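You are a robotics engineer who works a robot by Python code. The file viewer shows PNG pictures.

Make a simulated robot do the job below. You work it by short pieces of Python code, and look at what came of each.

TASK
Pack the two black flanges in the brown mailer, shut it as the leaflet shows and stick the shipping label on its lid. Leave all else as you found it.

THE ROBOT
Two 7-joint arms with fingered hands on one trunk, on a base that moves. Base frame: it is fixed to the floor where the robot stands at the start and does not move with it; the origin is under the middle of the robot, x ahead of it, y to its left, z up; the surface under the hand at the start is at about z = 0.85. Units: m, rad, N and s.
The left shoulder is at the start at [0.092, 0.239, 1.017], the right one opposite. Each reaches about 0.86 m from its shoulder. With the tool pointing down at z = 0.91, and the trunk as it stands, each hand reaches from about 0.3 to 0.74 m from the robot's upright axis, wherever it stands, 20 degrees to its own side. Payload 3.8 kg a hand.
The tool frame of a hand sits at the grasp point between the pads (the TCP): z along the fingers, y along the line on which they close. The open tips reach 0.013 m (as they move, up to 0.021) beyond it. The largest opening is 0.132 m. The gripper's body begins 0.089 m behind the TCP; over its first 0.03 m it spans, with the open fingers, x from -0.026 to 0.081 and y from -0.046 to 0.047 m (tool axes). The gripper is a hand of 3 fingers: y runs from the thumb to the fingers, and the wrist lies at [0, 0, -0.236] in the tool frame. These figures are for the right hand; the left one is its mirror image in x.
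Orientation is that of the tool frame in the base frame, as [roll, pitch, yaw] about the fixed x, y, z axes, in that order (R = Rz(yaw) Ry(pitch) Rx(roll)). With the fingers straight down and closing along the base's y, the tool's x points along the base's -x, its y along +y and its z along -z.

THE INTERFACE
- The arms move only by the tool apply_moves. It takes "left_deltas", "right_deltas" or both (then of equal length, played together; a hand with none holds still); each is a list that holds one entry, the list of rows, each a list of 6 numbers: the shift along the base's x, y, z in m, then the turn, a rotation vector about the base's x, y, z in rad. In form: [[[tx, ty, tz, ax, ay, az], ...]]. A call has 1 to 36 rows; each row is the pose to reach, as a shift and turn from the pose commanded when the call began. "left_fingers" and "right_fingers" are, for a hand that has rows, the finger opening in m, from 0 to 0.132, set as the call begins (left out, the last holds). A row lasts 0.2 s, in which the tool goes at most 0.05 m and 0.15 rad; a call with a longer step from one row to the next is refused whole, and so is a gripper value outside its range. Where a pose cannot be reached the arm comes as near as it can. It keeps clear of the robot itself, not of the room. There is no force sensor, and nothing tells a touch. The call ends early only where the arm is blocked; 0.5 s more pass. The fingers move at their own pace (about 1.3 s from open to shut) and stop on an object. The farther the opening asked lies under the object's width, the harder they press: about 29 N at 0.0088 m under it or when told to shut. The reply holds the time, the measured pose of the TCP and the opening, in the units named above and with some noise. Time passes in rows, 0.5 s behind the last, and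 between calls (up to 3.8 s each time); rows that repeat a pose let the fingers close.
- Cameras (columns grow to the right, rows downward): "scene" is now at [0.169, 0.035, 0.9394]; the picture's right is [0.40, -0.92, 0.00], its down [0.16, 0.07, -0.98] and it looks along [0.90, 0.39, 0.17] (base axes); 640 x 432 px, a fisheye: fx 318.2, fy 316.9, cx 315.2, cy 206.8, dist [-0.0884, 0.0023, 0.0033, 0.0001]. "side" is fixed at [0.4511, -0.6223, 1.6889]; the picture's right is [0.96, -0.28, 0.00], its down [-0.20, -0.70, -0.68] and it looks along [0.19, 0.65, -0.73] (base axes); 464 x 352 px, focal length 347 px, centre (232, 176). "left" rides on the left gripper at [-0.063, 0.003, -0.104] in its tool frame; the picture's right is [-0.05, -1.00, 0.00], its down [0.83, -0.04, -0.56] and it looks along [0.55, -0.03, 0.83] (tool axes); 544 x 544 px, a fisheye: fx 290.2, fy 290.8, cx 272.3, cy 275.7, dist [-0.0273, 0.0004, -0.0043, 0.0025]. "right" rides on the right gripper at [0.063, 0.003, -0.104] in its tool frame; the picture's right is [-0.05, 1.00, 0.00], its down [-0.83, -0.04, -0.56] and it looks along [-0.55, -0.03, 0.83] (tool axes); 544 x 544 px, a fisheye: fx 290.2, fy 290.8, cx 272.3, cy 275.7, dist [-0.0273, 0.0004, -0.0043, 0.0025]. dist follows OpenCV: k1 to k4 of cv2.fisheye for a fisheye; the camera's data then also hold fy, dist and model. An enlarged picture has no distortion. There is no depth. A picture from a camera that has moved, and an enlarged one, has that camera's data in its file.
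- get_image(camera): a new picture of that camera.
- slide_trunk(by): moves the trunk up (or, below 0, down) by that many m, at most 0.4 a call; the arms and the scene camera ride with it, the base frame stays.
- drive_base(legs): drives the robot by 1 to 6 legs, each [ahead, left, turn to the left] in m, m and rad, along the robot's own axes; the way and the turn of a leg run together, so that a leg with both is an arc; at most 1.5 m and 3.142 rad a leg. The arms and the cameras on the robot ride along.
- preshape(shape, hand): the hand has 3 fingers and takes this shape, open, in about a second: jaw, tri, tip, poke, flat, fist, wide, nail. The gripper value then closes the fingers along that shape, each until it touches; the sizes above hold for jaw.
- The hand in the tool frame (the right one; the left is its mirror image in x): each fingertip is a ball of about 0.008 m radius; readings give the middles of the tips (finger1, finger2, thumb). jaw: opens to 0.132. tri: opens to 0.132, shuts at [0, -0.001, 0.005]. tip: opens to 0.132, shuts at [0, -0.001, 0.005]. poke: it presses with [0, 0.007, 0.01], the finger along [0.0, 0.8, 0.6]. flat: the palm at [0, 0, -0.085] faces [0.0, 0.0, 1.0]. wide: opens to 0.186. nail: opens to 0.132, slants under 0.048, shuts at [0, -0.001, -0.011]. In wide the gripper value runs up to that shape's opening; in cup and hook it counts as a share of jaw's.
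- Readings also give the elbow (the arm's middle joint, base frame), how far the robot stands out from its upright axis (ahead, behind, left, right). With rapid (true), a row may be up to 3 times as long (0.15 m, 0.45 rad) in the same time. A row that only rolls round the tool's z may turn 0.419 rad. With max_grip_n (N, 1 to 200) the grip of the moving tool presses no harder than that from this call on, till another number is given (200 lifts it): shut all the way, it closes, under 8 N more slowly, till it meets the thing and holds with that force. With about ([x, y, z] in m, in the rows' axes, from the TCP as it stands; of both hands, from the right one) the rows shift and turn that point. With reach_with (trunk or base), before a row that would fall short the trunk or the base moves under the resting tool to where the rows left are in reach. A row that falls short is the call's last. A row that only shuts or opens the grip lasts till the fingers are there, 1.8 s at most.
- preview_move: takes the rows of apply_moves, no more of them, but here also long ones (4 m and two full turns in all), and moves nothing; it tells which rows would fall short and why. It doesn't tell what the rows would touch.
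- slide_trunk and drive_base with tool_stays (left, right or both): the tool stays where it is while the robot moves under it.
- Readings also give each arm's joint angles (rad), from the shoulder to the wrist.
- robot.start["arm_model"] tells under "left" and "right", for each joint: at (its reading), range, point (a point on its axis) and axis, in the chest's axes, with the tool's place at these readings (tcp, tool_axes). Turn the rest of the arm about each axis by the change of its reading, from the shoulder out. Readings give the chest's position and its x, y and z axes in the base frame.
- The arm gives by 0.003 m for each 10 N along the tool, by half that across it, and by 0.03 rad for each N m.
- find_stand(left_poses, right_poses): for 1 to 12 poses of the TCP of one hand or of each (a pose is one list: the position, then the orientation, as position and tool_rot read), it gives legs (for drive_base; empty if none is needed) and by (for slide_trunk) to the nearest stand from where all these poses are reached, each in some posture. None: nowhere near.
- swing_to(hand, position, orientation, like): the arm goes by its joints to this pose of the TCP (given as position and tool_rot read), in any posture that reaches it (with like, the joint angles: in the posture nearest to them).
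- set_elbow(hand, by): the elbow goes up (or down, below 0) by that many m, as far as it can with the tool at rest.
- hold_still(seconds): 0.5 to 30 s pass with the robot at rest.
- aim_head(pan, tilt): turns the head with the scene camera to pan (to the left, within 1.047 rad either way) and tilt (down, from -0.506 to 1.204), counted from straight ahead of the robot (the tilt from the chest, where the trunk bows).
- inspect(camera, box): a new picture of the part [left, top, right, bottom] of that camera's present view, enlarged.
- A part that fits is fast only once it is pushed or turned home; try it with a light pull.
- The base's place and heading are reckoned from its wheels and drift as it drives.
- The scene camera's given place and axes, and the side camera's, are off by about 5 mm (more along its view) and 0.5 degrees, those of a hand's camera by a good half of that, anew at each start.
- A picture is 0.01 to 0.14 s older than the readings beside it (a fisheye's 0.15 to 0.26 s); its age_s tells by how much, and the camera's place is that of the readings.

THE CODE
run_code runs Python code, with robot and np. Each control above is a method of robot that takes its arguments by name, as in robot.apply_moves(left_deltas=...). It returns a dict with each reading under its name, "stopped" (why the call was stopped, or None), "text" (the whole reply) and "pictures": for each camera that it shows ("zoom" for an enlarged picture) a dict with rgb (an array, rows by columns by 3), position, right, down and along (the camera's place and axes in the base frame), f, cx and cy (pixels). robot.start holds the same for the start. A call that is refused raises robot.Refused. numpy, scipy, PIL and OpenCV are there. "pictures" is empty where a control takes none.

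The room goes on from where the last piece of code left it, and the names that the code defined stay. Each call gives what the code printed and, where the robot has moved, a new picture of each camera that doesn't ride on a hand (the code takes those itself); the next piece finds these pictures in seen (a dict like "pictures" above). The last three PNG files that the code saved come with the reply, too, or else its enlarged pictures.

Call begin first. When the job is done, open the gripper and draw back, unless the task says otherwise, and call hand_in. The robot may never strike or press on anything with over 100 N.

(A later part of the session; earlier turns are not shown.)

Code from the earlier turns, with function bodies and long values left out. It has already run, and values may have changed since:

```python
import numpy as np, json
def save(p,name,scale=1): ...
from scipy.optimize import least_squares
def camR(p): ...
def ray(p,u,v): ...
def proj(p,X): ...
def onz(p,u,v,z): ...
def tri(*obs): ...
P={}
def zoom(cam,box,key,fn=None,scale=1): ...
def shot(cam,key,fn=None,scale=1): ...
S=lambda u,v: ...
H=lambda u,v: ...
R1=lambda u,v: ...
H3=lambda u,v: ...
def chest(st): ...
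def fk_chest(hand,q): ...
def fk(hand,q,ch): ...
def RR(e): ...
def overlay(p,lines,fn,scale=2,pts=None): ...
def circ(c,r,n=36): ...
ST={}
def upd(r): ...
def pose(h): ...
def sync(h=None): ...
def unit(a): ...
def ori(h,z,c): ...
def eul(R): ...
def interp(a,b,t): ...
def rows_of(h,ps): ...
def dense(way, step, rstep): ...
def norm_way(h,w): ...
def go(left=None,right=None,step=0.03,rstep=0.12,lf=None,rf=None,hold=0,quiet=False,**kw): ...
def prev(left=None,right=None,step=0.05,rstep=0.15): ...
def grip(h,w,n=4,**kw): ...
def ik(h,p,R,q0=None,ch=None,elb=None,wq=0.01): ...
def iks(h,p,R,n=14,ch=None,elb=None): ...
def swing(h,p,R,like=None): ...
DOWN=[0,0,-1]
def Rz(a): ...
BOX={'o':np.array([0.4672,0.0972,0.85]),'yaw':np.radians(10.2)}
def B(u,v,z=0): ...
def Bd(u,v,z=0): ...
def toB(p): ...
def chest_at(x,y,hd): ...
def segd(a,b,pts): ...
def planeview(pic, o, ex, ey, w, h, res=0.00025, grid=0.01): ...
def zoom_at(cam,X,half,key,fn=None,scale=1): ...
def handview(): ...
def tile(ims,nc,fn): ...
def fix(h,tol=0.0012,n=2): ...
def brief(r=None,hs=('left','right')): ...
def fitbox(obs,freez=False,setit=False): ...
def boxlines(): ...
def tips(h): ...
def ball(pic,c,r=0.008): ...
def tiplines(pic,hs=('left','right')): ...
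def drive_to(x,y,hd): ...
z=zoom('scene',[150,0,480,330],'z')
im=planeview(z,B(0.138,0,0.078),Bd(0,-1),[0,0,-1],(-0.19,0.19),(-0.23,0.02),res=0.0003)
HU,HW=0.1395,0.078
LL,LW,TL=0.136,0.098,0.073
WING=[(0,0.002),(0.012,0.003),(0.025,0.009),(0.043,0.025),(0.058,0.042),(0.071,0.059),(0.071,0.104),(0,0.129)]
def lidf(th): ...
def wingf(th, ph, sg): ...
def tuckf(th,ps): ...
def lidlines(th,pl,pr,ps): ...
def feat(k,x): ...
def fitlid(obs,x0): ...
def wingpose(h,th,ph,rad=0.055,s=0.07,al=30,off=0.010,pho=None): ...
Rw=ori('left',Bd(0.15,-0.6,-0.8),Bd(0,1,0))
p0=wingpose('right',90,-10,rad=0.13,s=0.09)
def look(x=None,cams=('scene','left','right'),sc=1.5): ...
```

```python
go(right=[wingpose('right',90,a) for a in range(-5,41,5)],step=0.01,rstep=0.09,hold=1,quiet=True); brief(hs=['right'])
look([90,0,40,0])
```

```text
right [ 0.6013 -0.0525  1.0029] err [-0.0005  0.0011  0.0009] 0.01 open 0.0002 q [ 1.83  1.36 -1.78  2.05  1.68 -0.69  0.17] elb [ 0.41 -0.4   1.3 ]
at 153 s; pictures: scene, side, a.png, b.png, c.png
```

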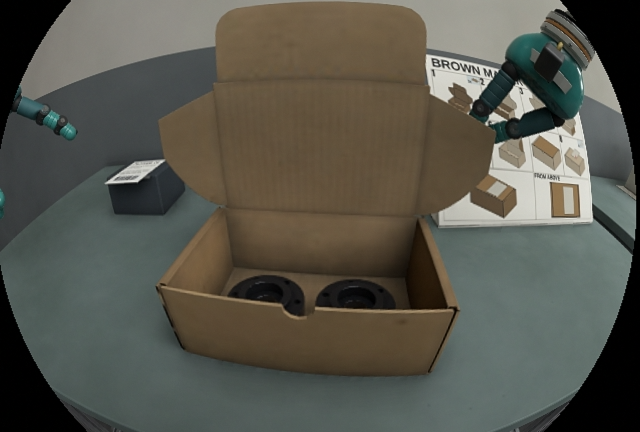

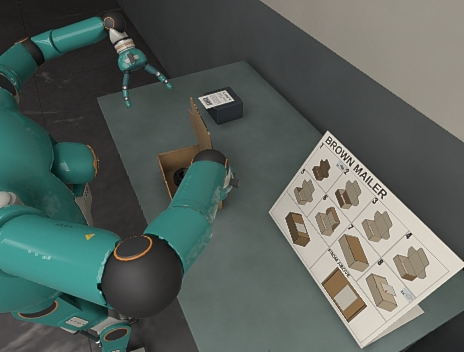

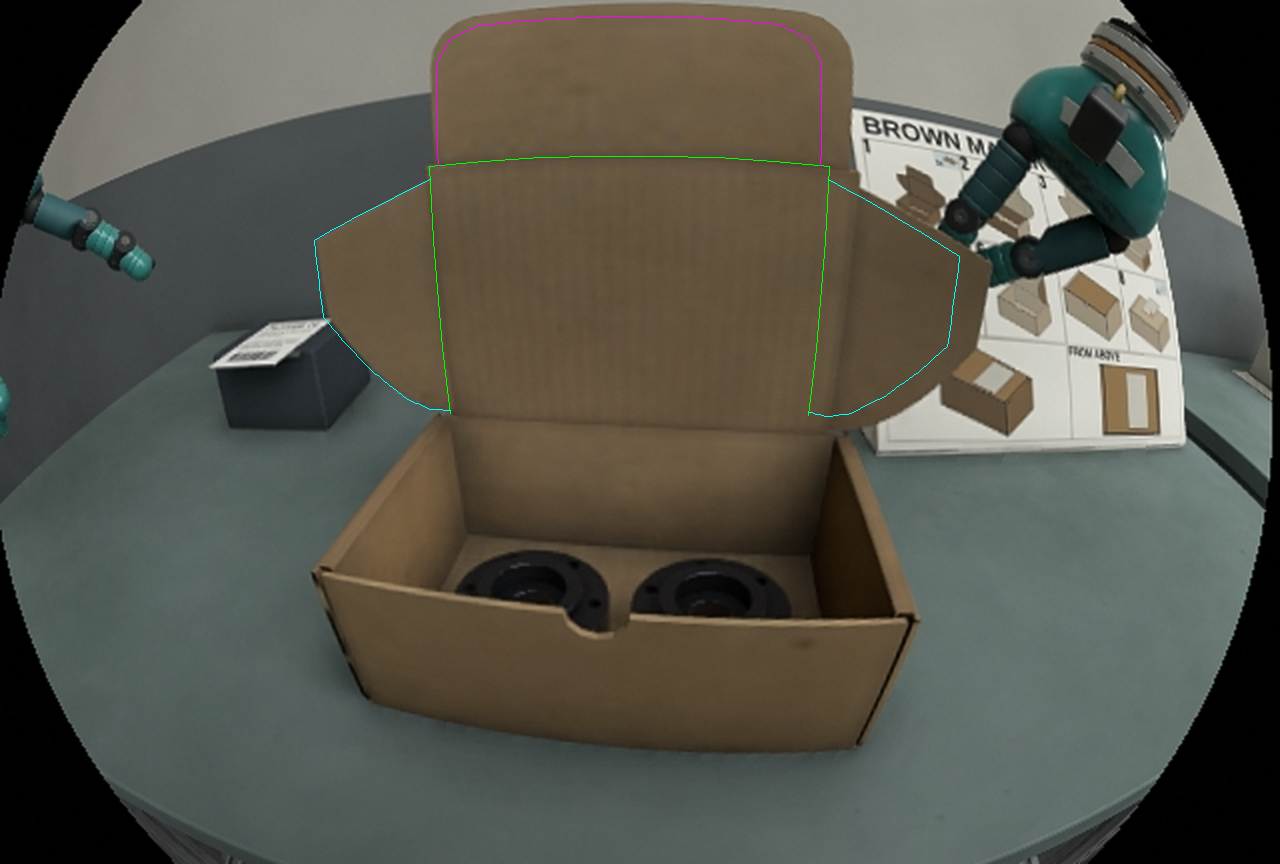

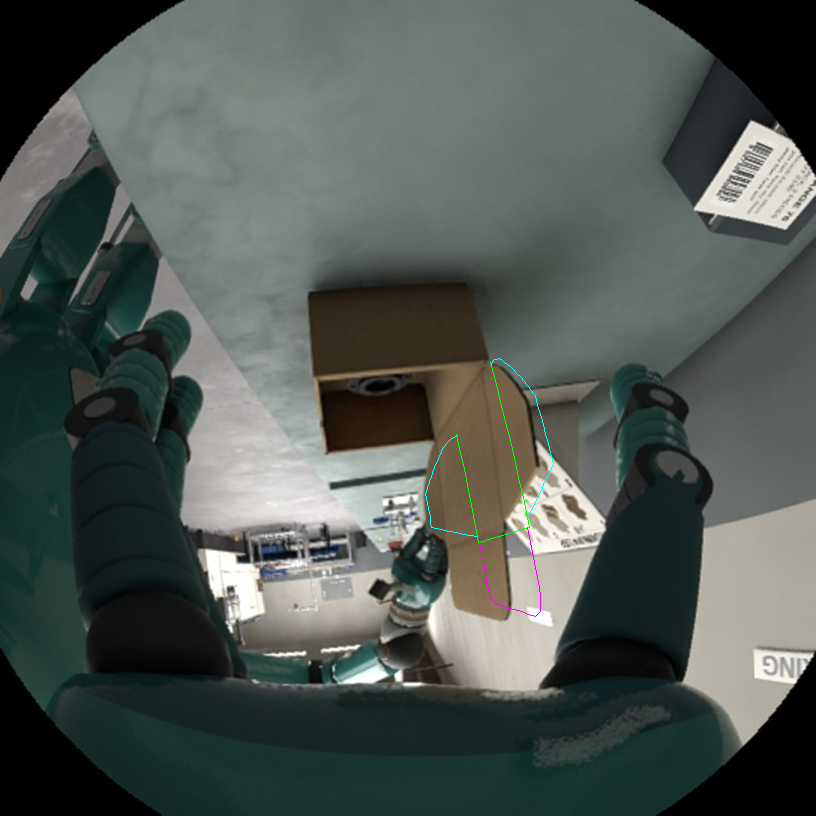

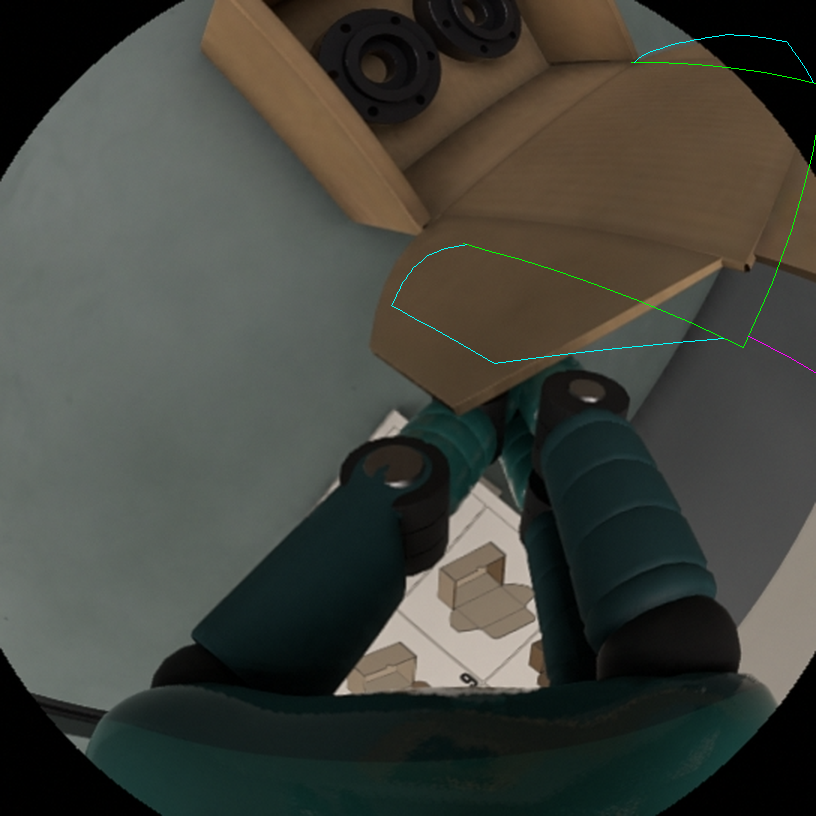

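```python
BOX0=dict(o=BOX['o'].copy(),yaw=BOX['yaw'])
sc=P['scene']; l=P['left']; r_=P['right']
x=fitbox([(sc,'FLt',312/2,572/2),(sc,'FRt',920/2,620/2),(sc,'FLb',366/2,699/2),(sc,'FRb',861/2,746/2)],setit=True)
fitlid([(sc,'LR',859/2,172/2),(sc,'LL',428/2,166/2),(sc,'WRt',991/2,262/2),(sc,'WRb',978/2,349/2),(sc,'WLt',320/2,242/2),(r_,'WRt',457/1.5,412/1.5),(r_,'LR',748/1.5,268/1.5)],[90,0,10,0])
BOXa=dict(o=BOX['o'].copy(),yaw=BOX['yaw'])
BOX.update(BOX0)
go(right=[wingpose('right',90,a) for a in range(35,-1,-5)],step=0.01,rstep=0.09,hold=3,quiet=True)
BOX.update(BOXa)
look([90,0,0,0])
```

```text
fit [0.4512 0.1026] 4.91 dz 0.0 res mm [1.  1.3 0.4 0.5]
theta,phiL,phiR,psi [85.5 -2.   7.   0. ] res [1.  1.3 0.7 1.6 0.9 5.6 3.5]
at 156 s; pictures: scene, side, a.png, b.png, c.png
```

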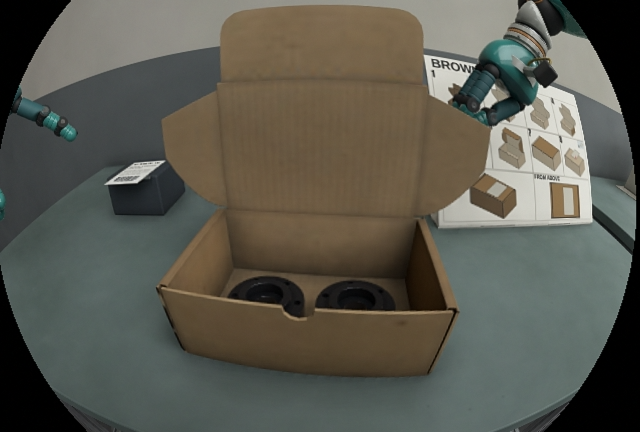

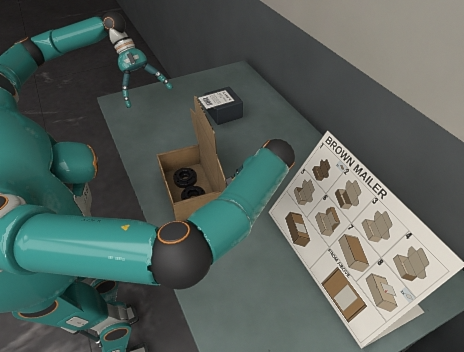

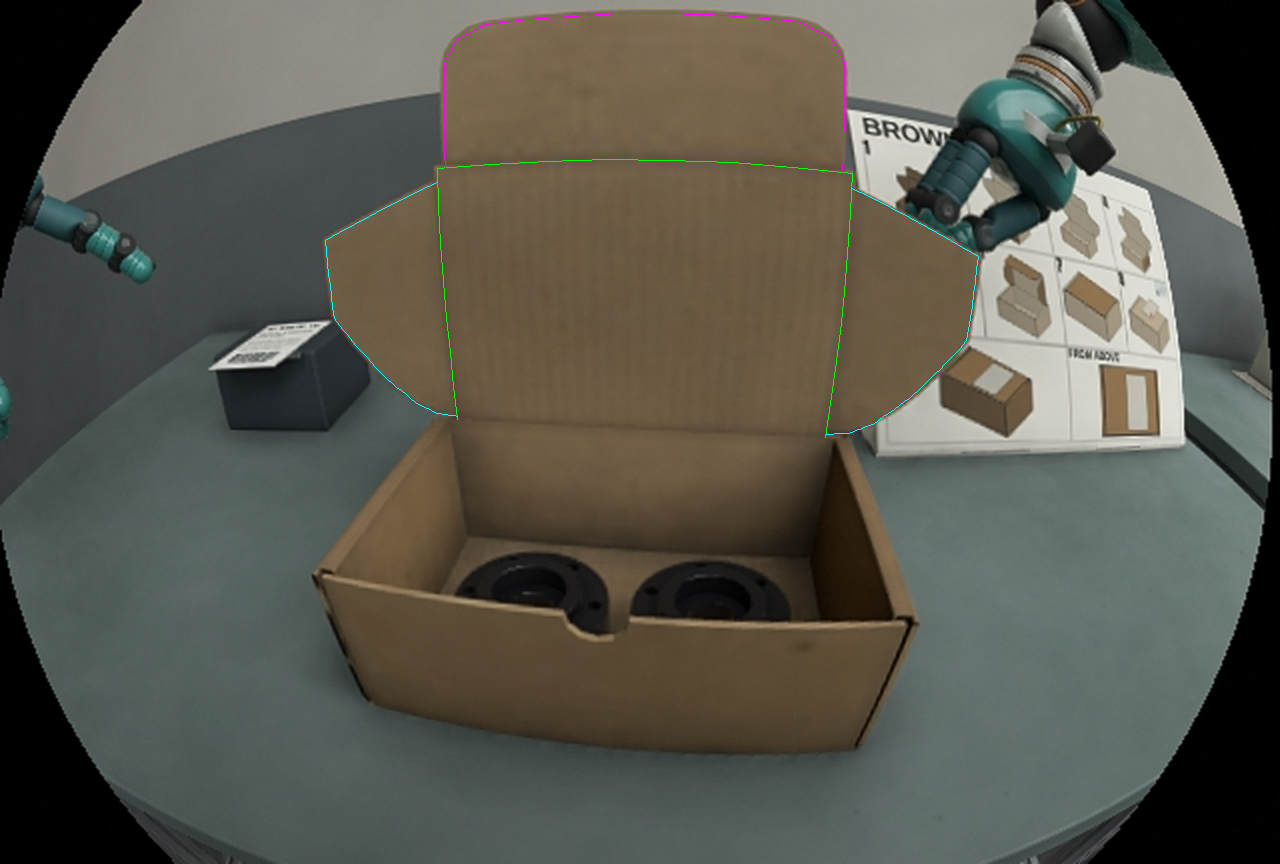

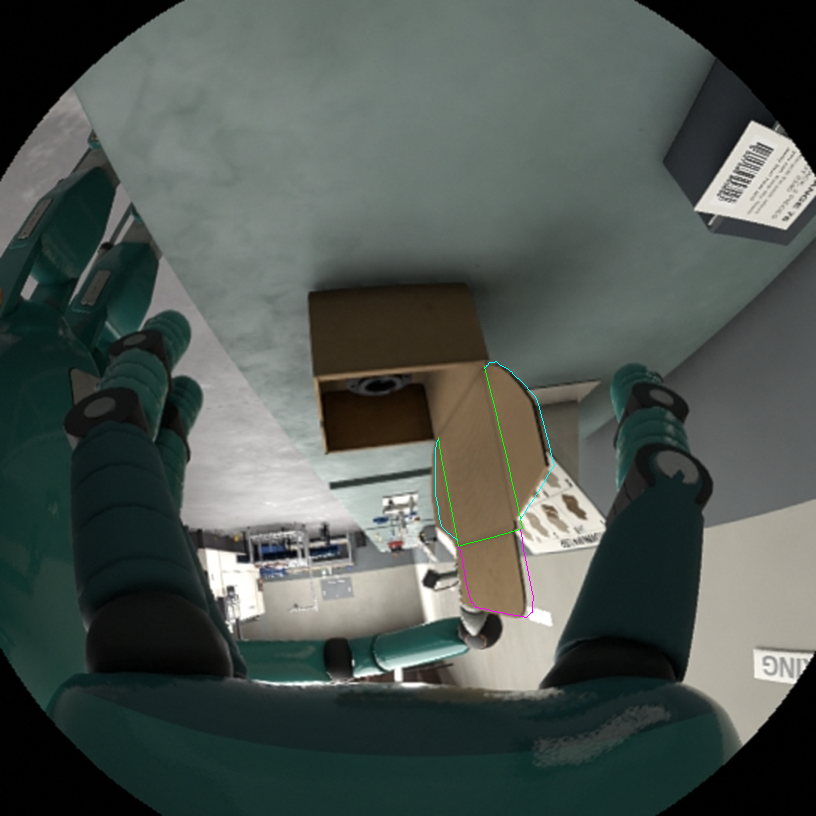

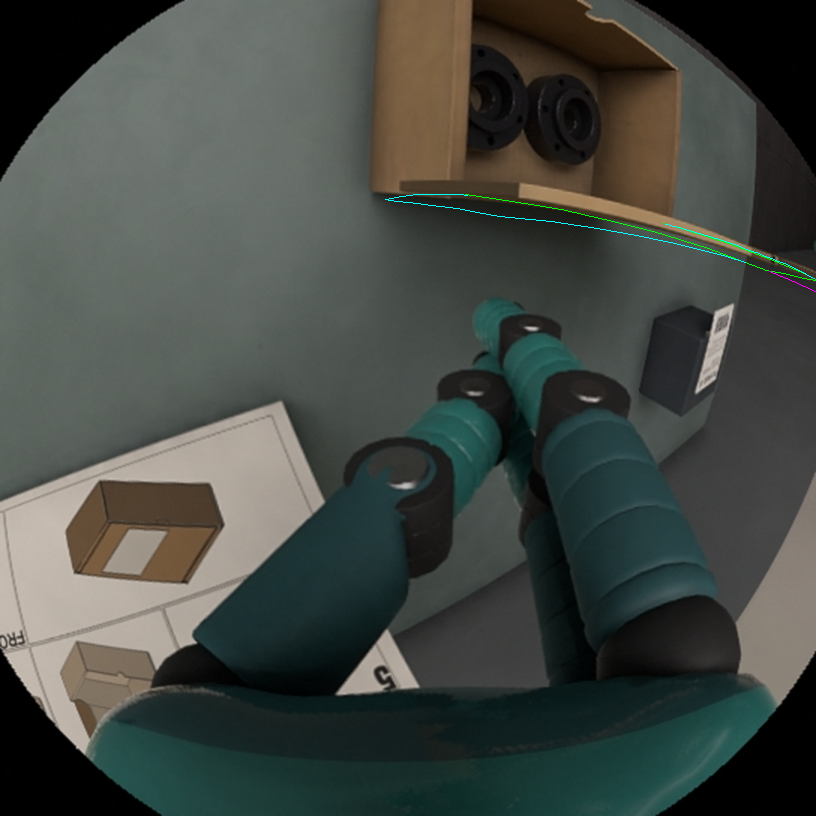

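```python
upd(robot.preshape(shape='wide',hand='left')); sync('left'); print(ST['left_fingertips'],ST['left_opening'])
def holdpose(h,back=0.0,tilt=30,v=0.096,w=0.036):
    sg=1 if h=='left' else -1; t=np.radians(tilt); d=Bd(0,-sg*np.cos(t),-np.sin(t))
    return B(0.0705,sg*v,w)-d*back,ori(h,d,[0,0,1])
p,R=holdpose('left')
for q,e in iks('left',p,R): print(q.round(2),e)
print(ST['left_joint angles'])
Rm=ori('left',Bd(0.1,-0.7,-0.7),Bd(-1,0,0))
prev(left=[(B(0.03,0.28,0.17),Rm),holdpose('left',0.12),holdpose('left')])
```

```text
[[-0.0121, 0.1009, -0.012], [0.0116, 0.1009, -0.012], [0.0005, -0.1008, -0.0151]] 0.1845
[ 1.54  1.04 -2.03  1.57  0.15  0.76  2.54] [0.2983 0.5003 1.2091]
[ 0.61  0.73 -0.44  1.55 -1.3   1.31 -2.82] [0.2053 0.476  0.982 ]
[ 1.82 -0.12  2.55  1.56 -1.22 -1.91 -1.25] [0.398  0.1904 1.1843]
[ 1.72  0.93 -2.36  1.56 -2.61 -0.83 -0.87] [0.3264 0.4672 1.2436]
[ 0.64  0.77 -0.51  1.55  1.9  -1.26  0.31] [0.2071 0.4857 0.994 ]
[0.525, 1.342, -0.145, 1.838, 1.936, -1.415, -2.719]
left hand would fall short: row 22, 23, 24, 25 (row 22: joint 7 at its end (1 is at the shoulder); short by 0.004 m and 2.618 rad; another posture of the arm reaches the last pose; with reach_with the robot looks for a place from which the rows are in reach)
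at 157 s; pictures: scene, side
```

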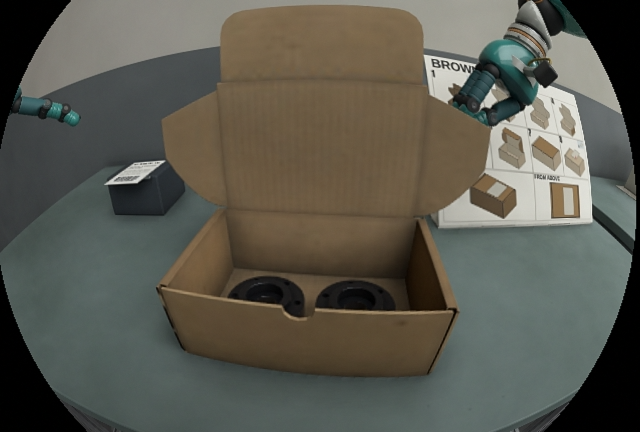

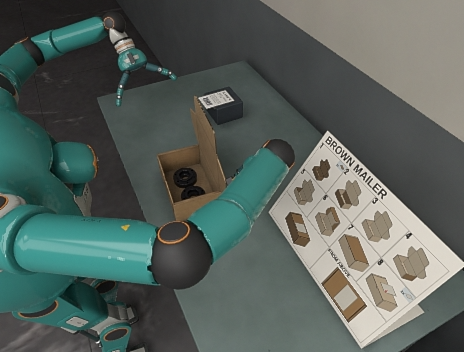

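```python
go(left=[(B(0.03,0.30,0.19),Rm)],quiet=True); brief(hs=['left'])
prev(left=[holdpose('left',0.14)])
prev(left=[holdpose('left',0.14),holdpose('left')])
p,R=holdpose('left',0.14)
for q,e in iks('left',p,R): print(q.round(2),e)
```

```text
left [0.4552 0.405  1.0404] err [-0.0002  0.0009  0.0004] 0.013 open 0.1845 q [ 0.65  1.43 -0.37  1.66  2.24 -1.41 -1.3 ] elb [0.12 0.58 1.16]
every row is in reach
every row is in reach
[ 1.54  1.29 -1.93  1.46 -0.05  1.09  2.69] [0.2344 0.5429 1.2363]
[ 0.64  0.93 -0.28  1.44 -1.11  1.54 -2.9 ] [0.1893 0.5225 1.0324]
[ 1.88  0.24  2.55  1.45 -1.57 -1.96 -1.29] [0.4015 0.295  1.2405]
[ 1.81  1.17 -2.4   1.45 -2.84 -1.12 -0.71] [0.2677 0.5128 1.2786]
[ 0.67  1.01 -0.4   1.44  2.13 -1.46  0.2 ] [0.1871 0.5344 1.0528]
at 160 s; pictures: scene, side
```

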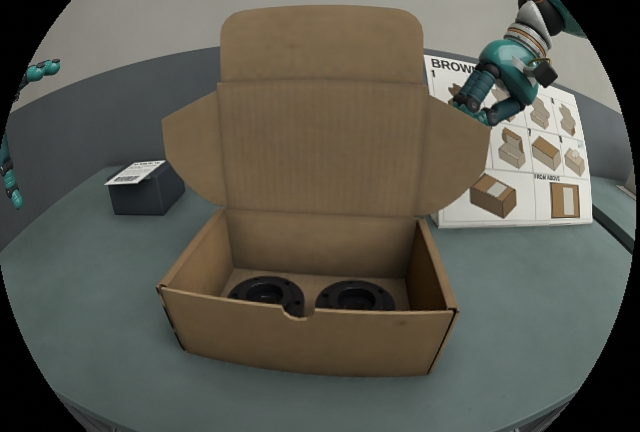

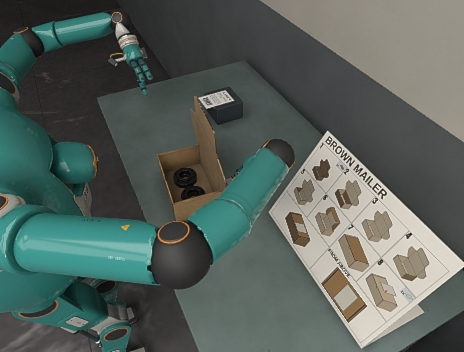

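```python
go(left=[holdpose('left',0.14)],quiet=True); fix('left')
go(left=[holdpose('left',0.04)],step=0.015,hold=1,quiet=True); fix('left'); brief(hs=['left'])
l=shot('left','left'); overlay(l,boxlines(),'a.png',1.5)
```

```text
left [0.5113 0.2383 0.9054] err [ 0.001  -0.0005 -0.0006] 0.005 open 0.1845 q [ 0.81  1.03 -0.85  1.55  2.27 -1.09  0.13] elb [0.21 0.53 1.07]
at 168 s; pictures: scene, side, a.png
```

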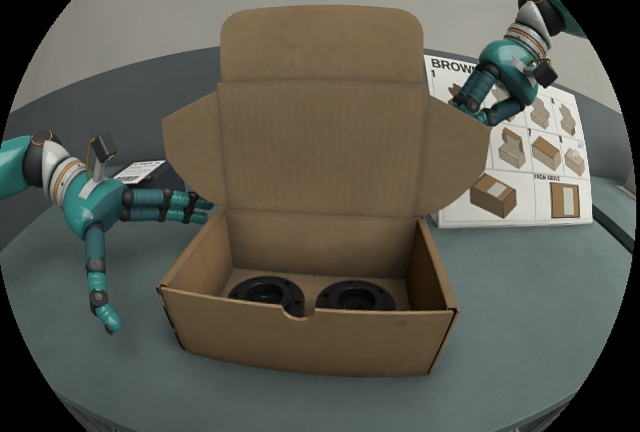

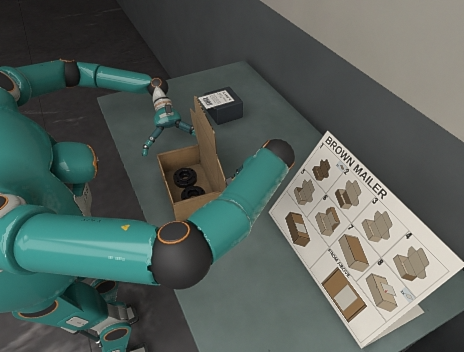

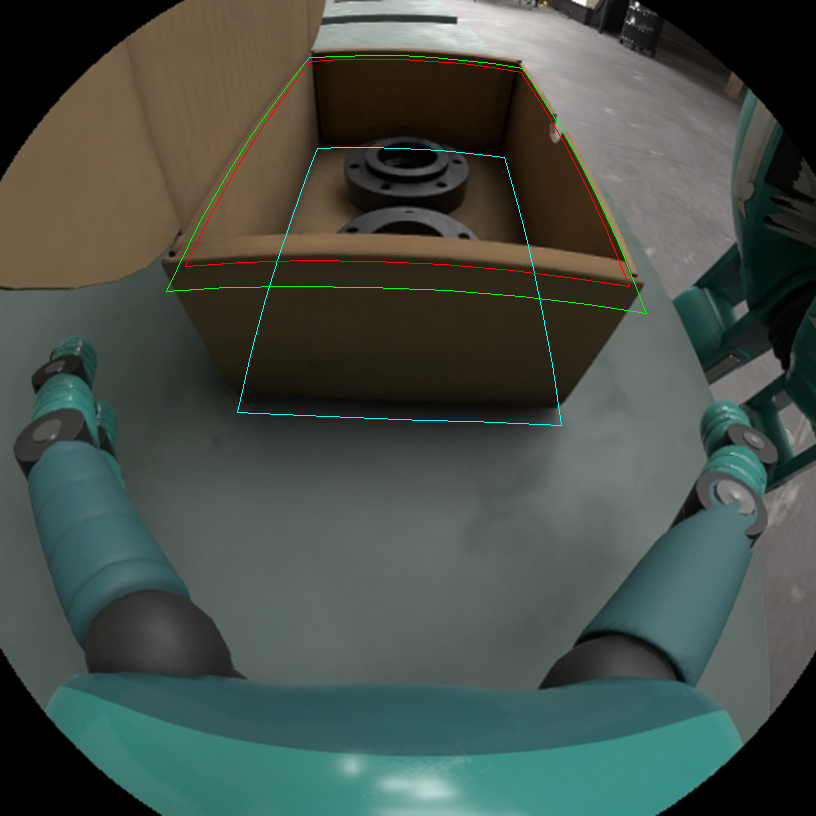

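```python
go(left=[holdpose('left',0.0,v=0.090)],step=0.01,hold=1,quiet=True); fix('left'); brief(hs=['left'])
grip('left',0.10,n=8,max_grip_n=8); print(ST['left_fingertips'])
l=shot('left','left'); overlay(l,boxlines(),'a.png',1.5)
sc=shot('scene','scene'); overlay(sc,boxlines()+lidlines(90,0,0,0),'b.png',2)
```

```text
left [0.5145 0.198  0.886 ] err [ 0.0008 -0.0003  0.    ] 0.004 open 0.1845 q [ 0.83  0.96 -0.91  1.57  2.22 -1.    0.17] elb [0.23 0.52 1.06]
left [0.5141 0.1972 0.8865] err [ 0.0004 -0.0011  0.0005] 0.006 open 0.1473 q [ 0.83  0.96 -0.91  1.57  2.22 -0.99  0.17] elb [0.23 0.52 1.06]
right [ 0.6569 -0.0483  1.0008] err [-0.0001 -0.0008 -0.0012] 0.004 open 0.0002 q [ 1.62  1.13 -1.52  1.44  2.24 -1.12 -1.09] elb [ 0.45 -0.36  1.25]
[[-0.0117, 0.0825, 0.0001], [0.0121, 0.0768, 0.003], [0.0001, -0.0801, -0.0007]]
at 173 s; pictures: scene, side, a.png, b.png
```

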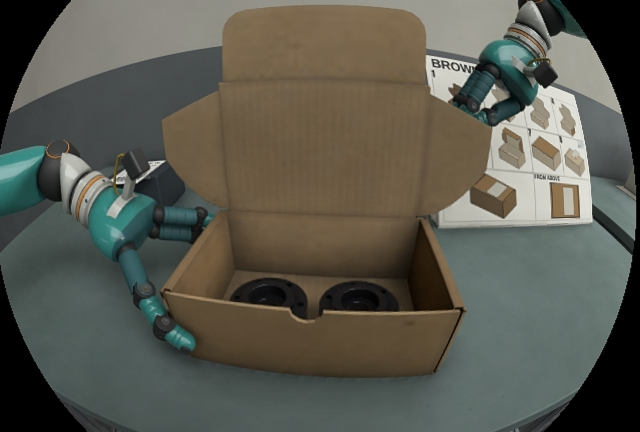

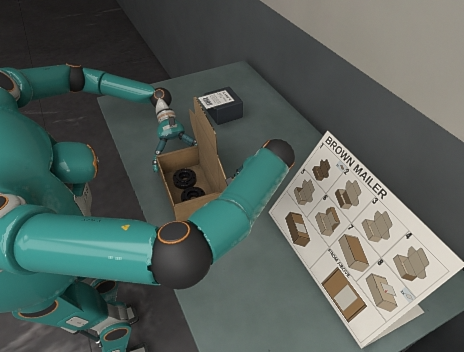

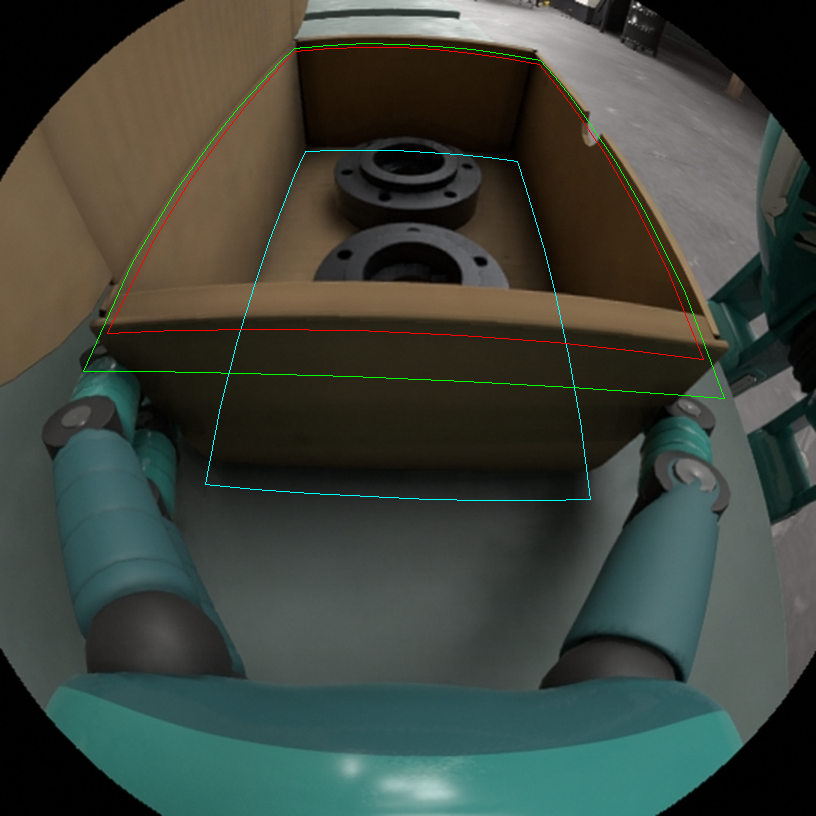

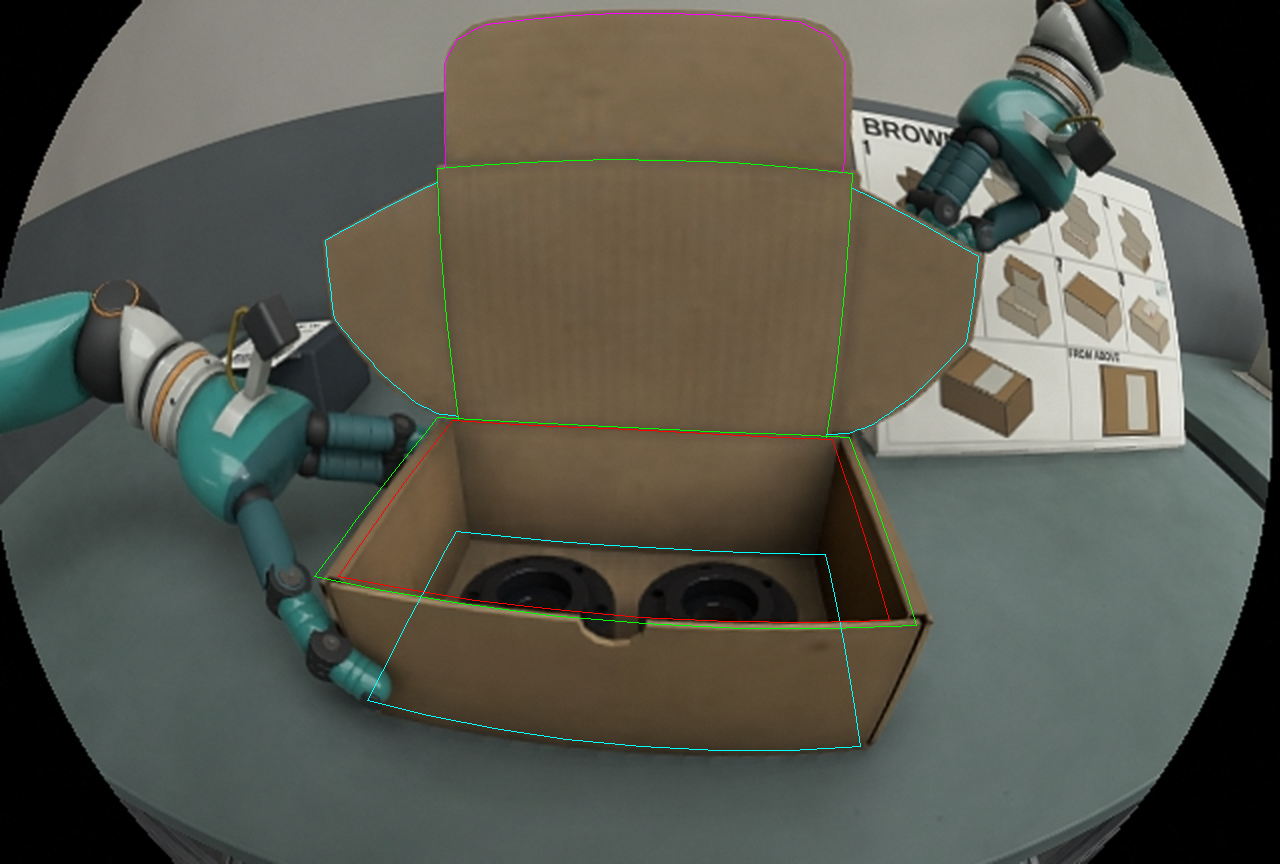

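```python
grip('left',0.10,n=3,max_grip_n=13,quiet=True); print(ST['left_fingertips'],ST['left_opening'])
x=fitbox([(sc,'FLt',323/2,583/2),(sc,'FRt',933/2,620/2),(sc,'FRb',871/2,746/2),(sc,'BRt',851/2,438/2)],setit=True)
BOX['o']+=Bd(-0.002,-0.002)
sync('right')
go(right=[wingpose('right',90,a,s=0.066) for a in range(-10,0,5)]+[wingpose('right',90-min(a,20)*0.6,a,s=0.066) for a in range(0,51,5)],step=0.008,rstep=0.09,hold=1,quiet=True); brief()
look([78,0,50,0],cams=('scene','right'))
```

```text
[[-0.0123, 0.0823, -0.0002], [0.0121, 0.0768, 0.003], [0.0005, -0.0793, 0.0009]] 0.1452
fit [0.4505 0.0971] 6.1 dz 0.0 res mm [0.9 1.5 1.2 1.4]
left [0.5132 0.1977 0.8864] err [-0.0005 -0.0006  0.0004] 0.01 open 0.1449 q [ 0.83  0.96 -0.91  1.57  2.22 -1.    0.17] elb [0.23 0.52 1.06]
right [ 0.5462 -0.0597  0.9869] err [ 0.0001  0.001  -0.0001] 0.011 open 0.0002 q [ 1.58  1.43 -1.59  2.48  0.8  -0.91  1.08] elb [ 0.4  -0.43  1.27]
at 178 s; pictures: scene, side, a.png, b.png
```

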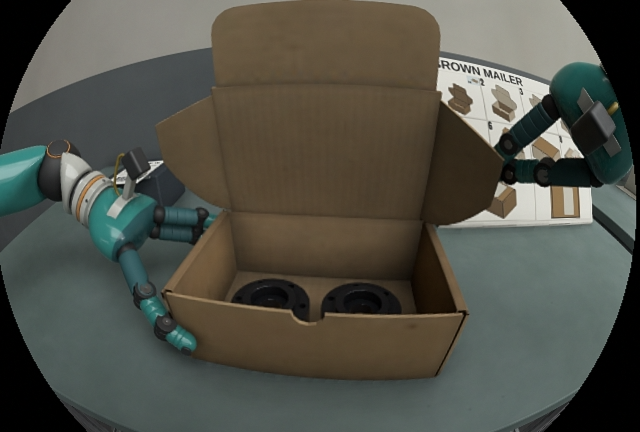

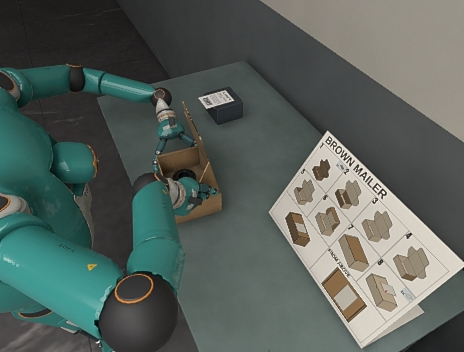

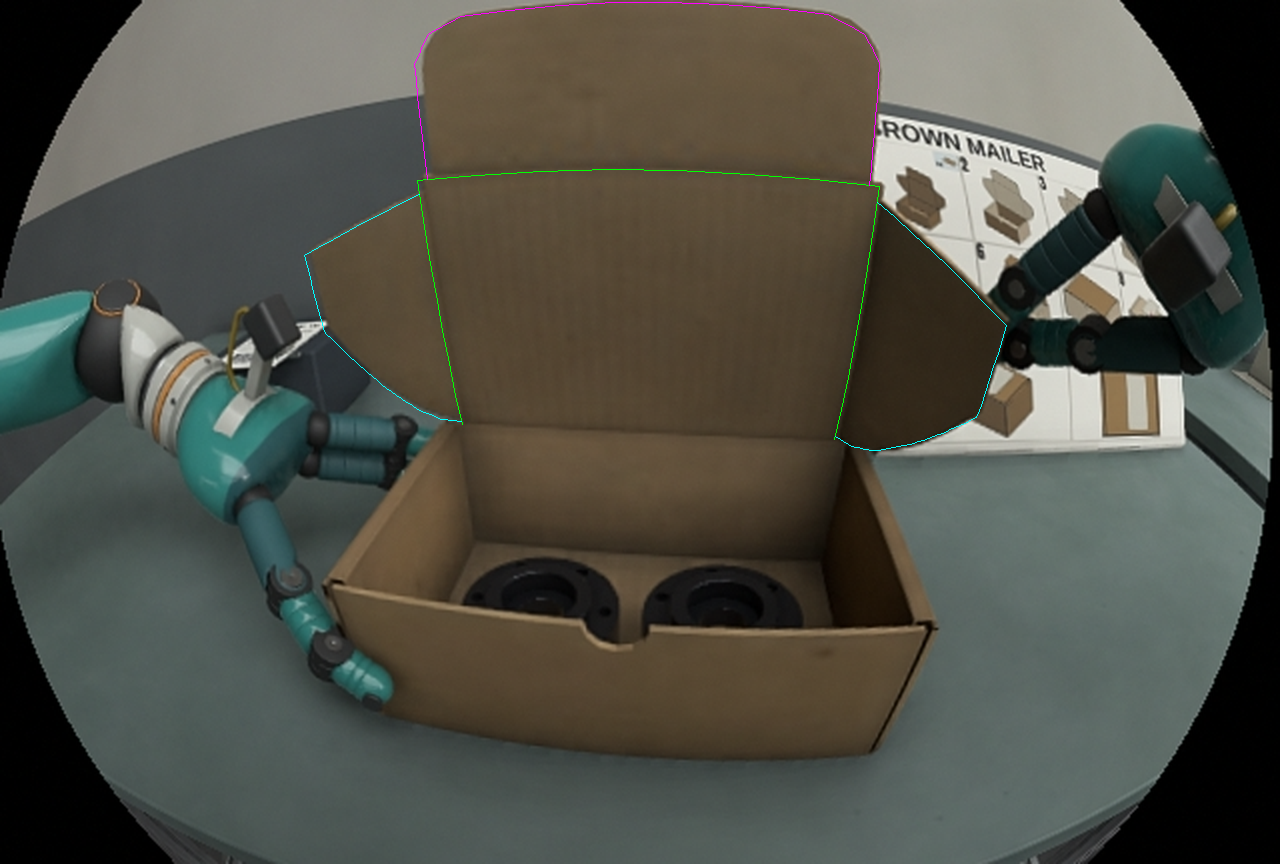

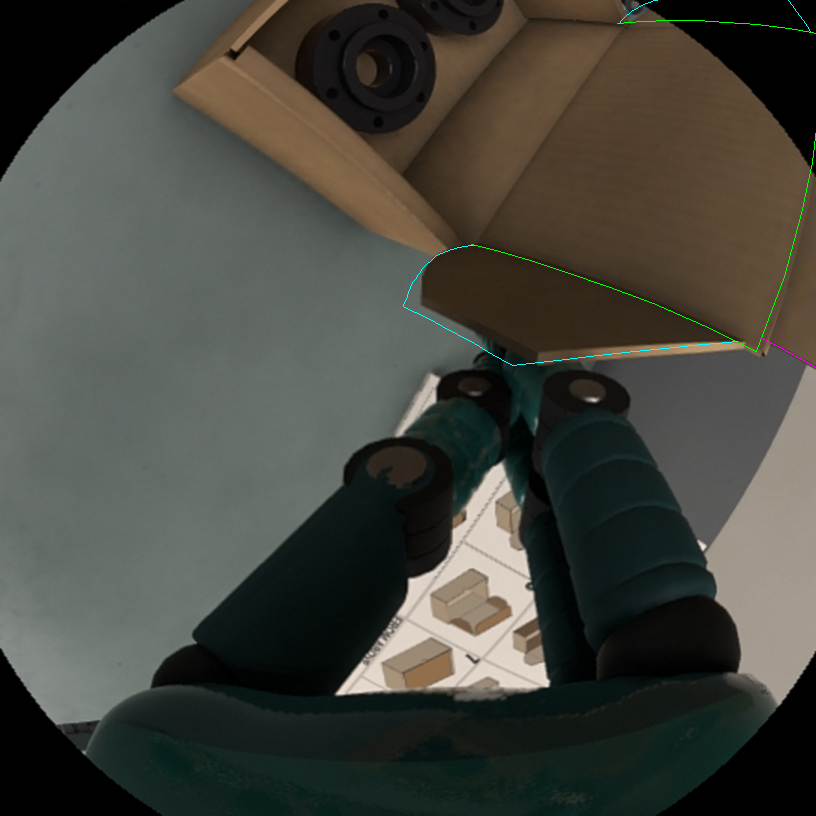

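```python
def wingpose2(h,th,ph,pho,tho=90,al=20,rad=0.055,s=0.066,off=0.010):
    sg=1 if h=='left' else -1
    o,e,r,nb=wingf(th,ph,sg); tip=o+r*rad+e*s+nb*off
    _,e2,r2,nb2=wingf(tho,pho,sg); a=np.radians(al)
    R=ori(h,-e2*np.cos(a)-r2*np.sin(a),-nb2)
    return tip-R@np.array([-sg*0.012,0.018,0.015]),R
W=[wingpose2('right',89-17*np.cos(np.radians(a)),a,min(a,90),tho=min(90,78+(a-50)*0.5),al=max(20,30-(a-50)*0.4),rad=0.053) for a in range(55,126,5)]
prev(right=W)
go(right=W[:8],step=0.008,rstep=0.09,hold=1,quiet=True); brief(hs=['right'])
p=shot('right','right'); overlay(p,lidlines(89,0,90,0),'c.png',1.5)
go(right=W[8:],step=0.008,rstep=0.09,hold=1,quiet=True); brief(hs=['right'])
look([99,0,125,0],cams=('scene','right'))
```

```text
every row is in reach
right [ 0.5243 -0.0167  1.0006] err [-0.0001  0.001  -0.0004] 0.015 open 0.0002 q [ 1.79  1.04 -1.52  2.24  1.37 -1.35  1.72] elb [ 0.46 -0.32  1.29]
right [0.5369 0.0156 1.0086] err [ 0.0004 -0.0004 -0.    ] 0.013 open 0.0002 q [ 1.84  0.94 -1.52  2.14  1.41 -1.35  1.71] elb [ 0.47 -0.29  1.3 ]
at 183 s; pictures: scene, side, c.png, a.png, b.png
```

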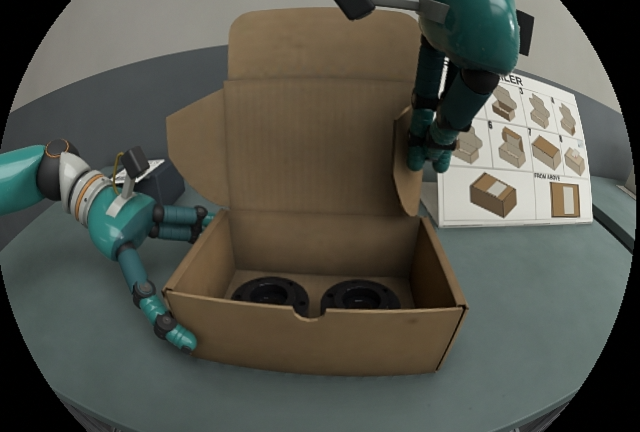

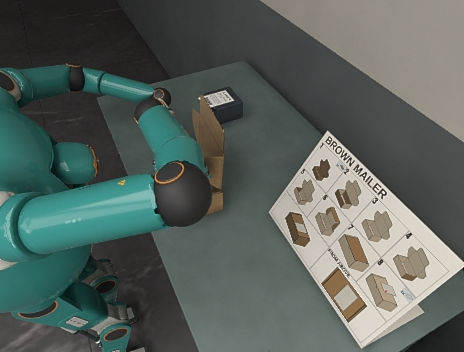

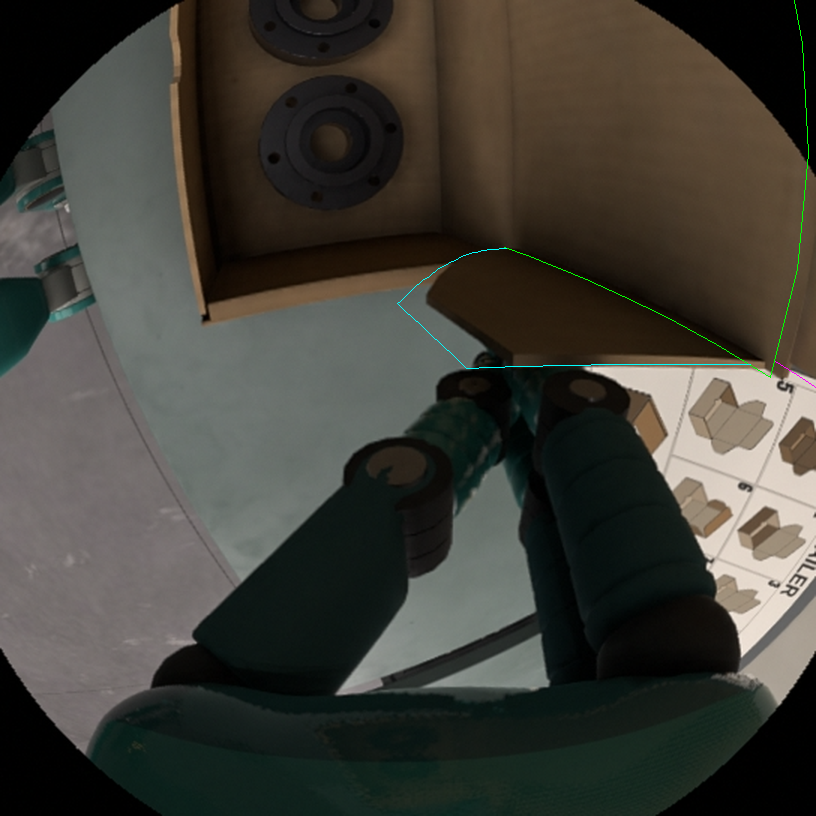

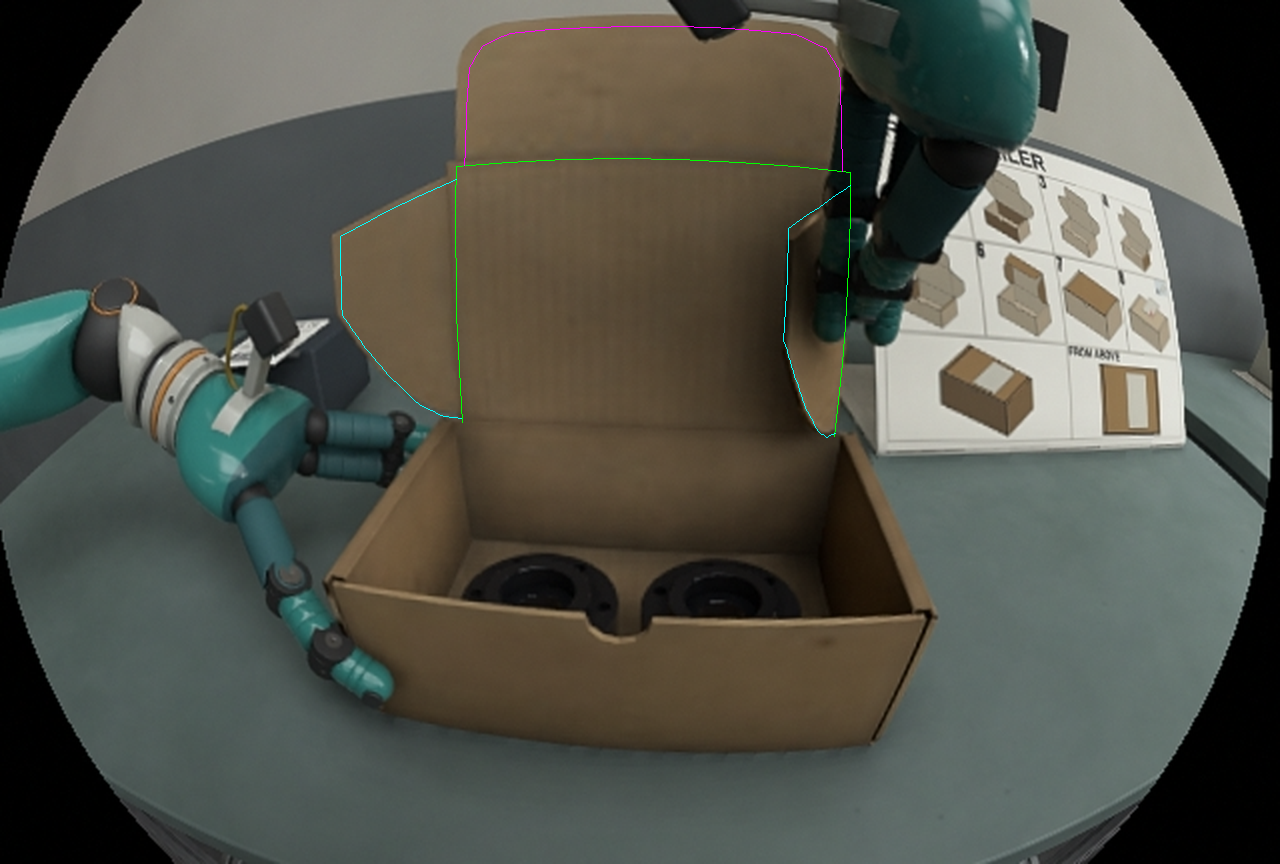

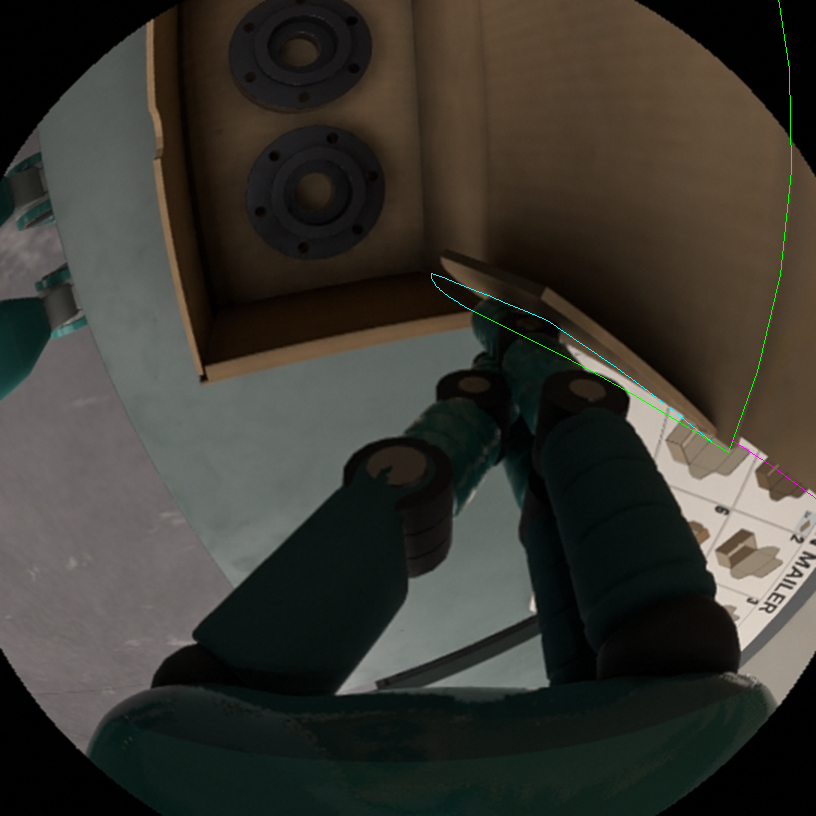

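```python
Wb=[wingpose2('right',90,a,90,rad=0.053,off=0.012) for a in range(120,59,-10)]
go(right=Wb,step=0.008,rstep=0.09,hold=5,quiet=True); brief(hs=['right'])
look([90,0,90,0],cams=('scene','right'))
```

```text
right [ 0.5417 -0.043   1.0003] err [ 0.0003 -0.0001 -0.0016] 0.014 open 0.0002 q [ 1.78  1.13 -1.52  2.24  1.37 -1.31  1.62] elb [ 0.45 -0.35  1.29]
at 187 s; pictures: scene, side, a.png, b.png
```

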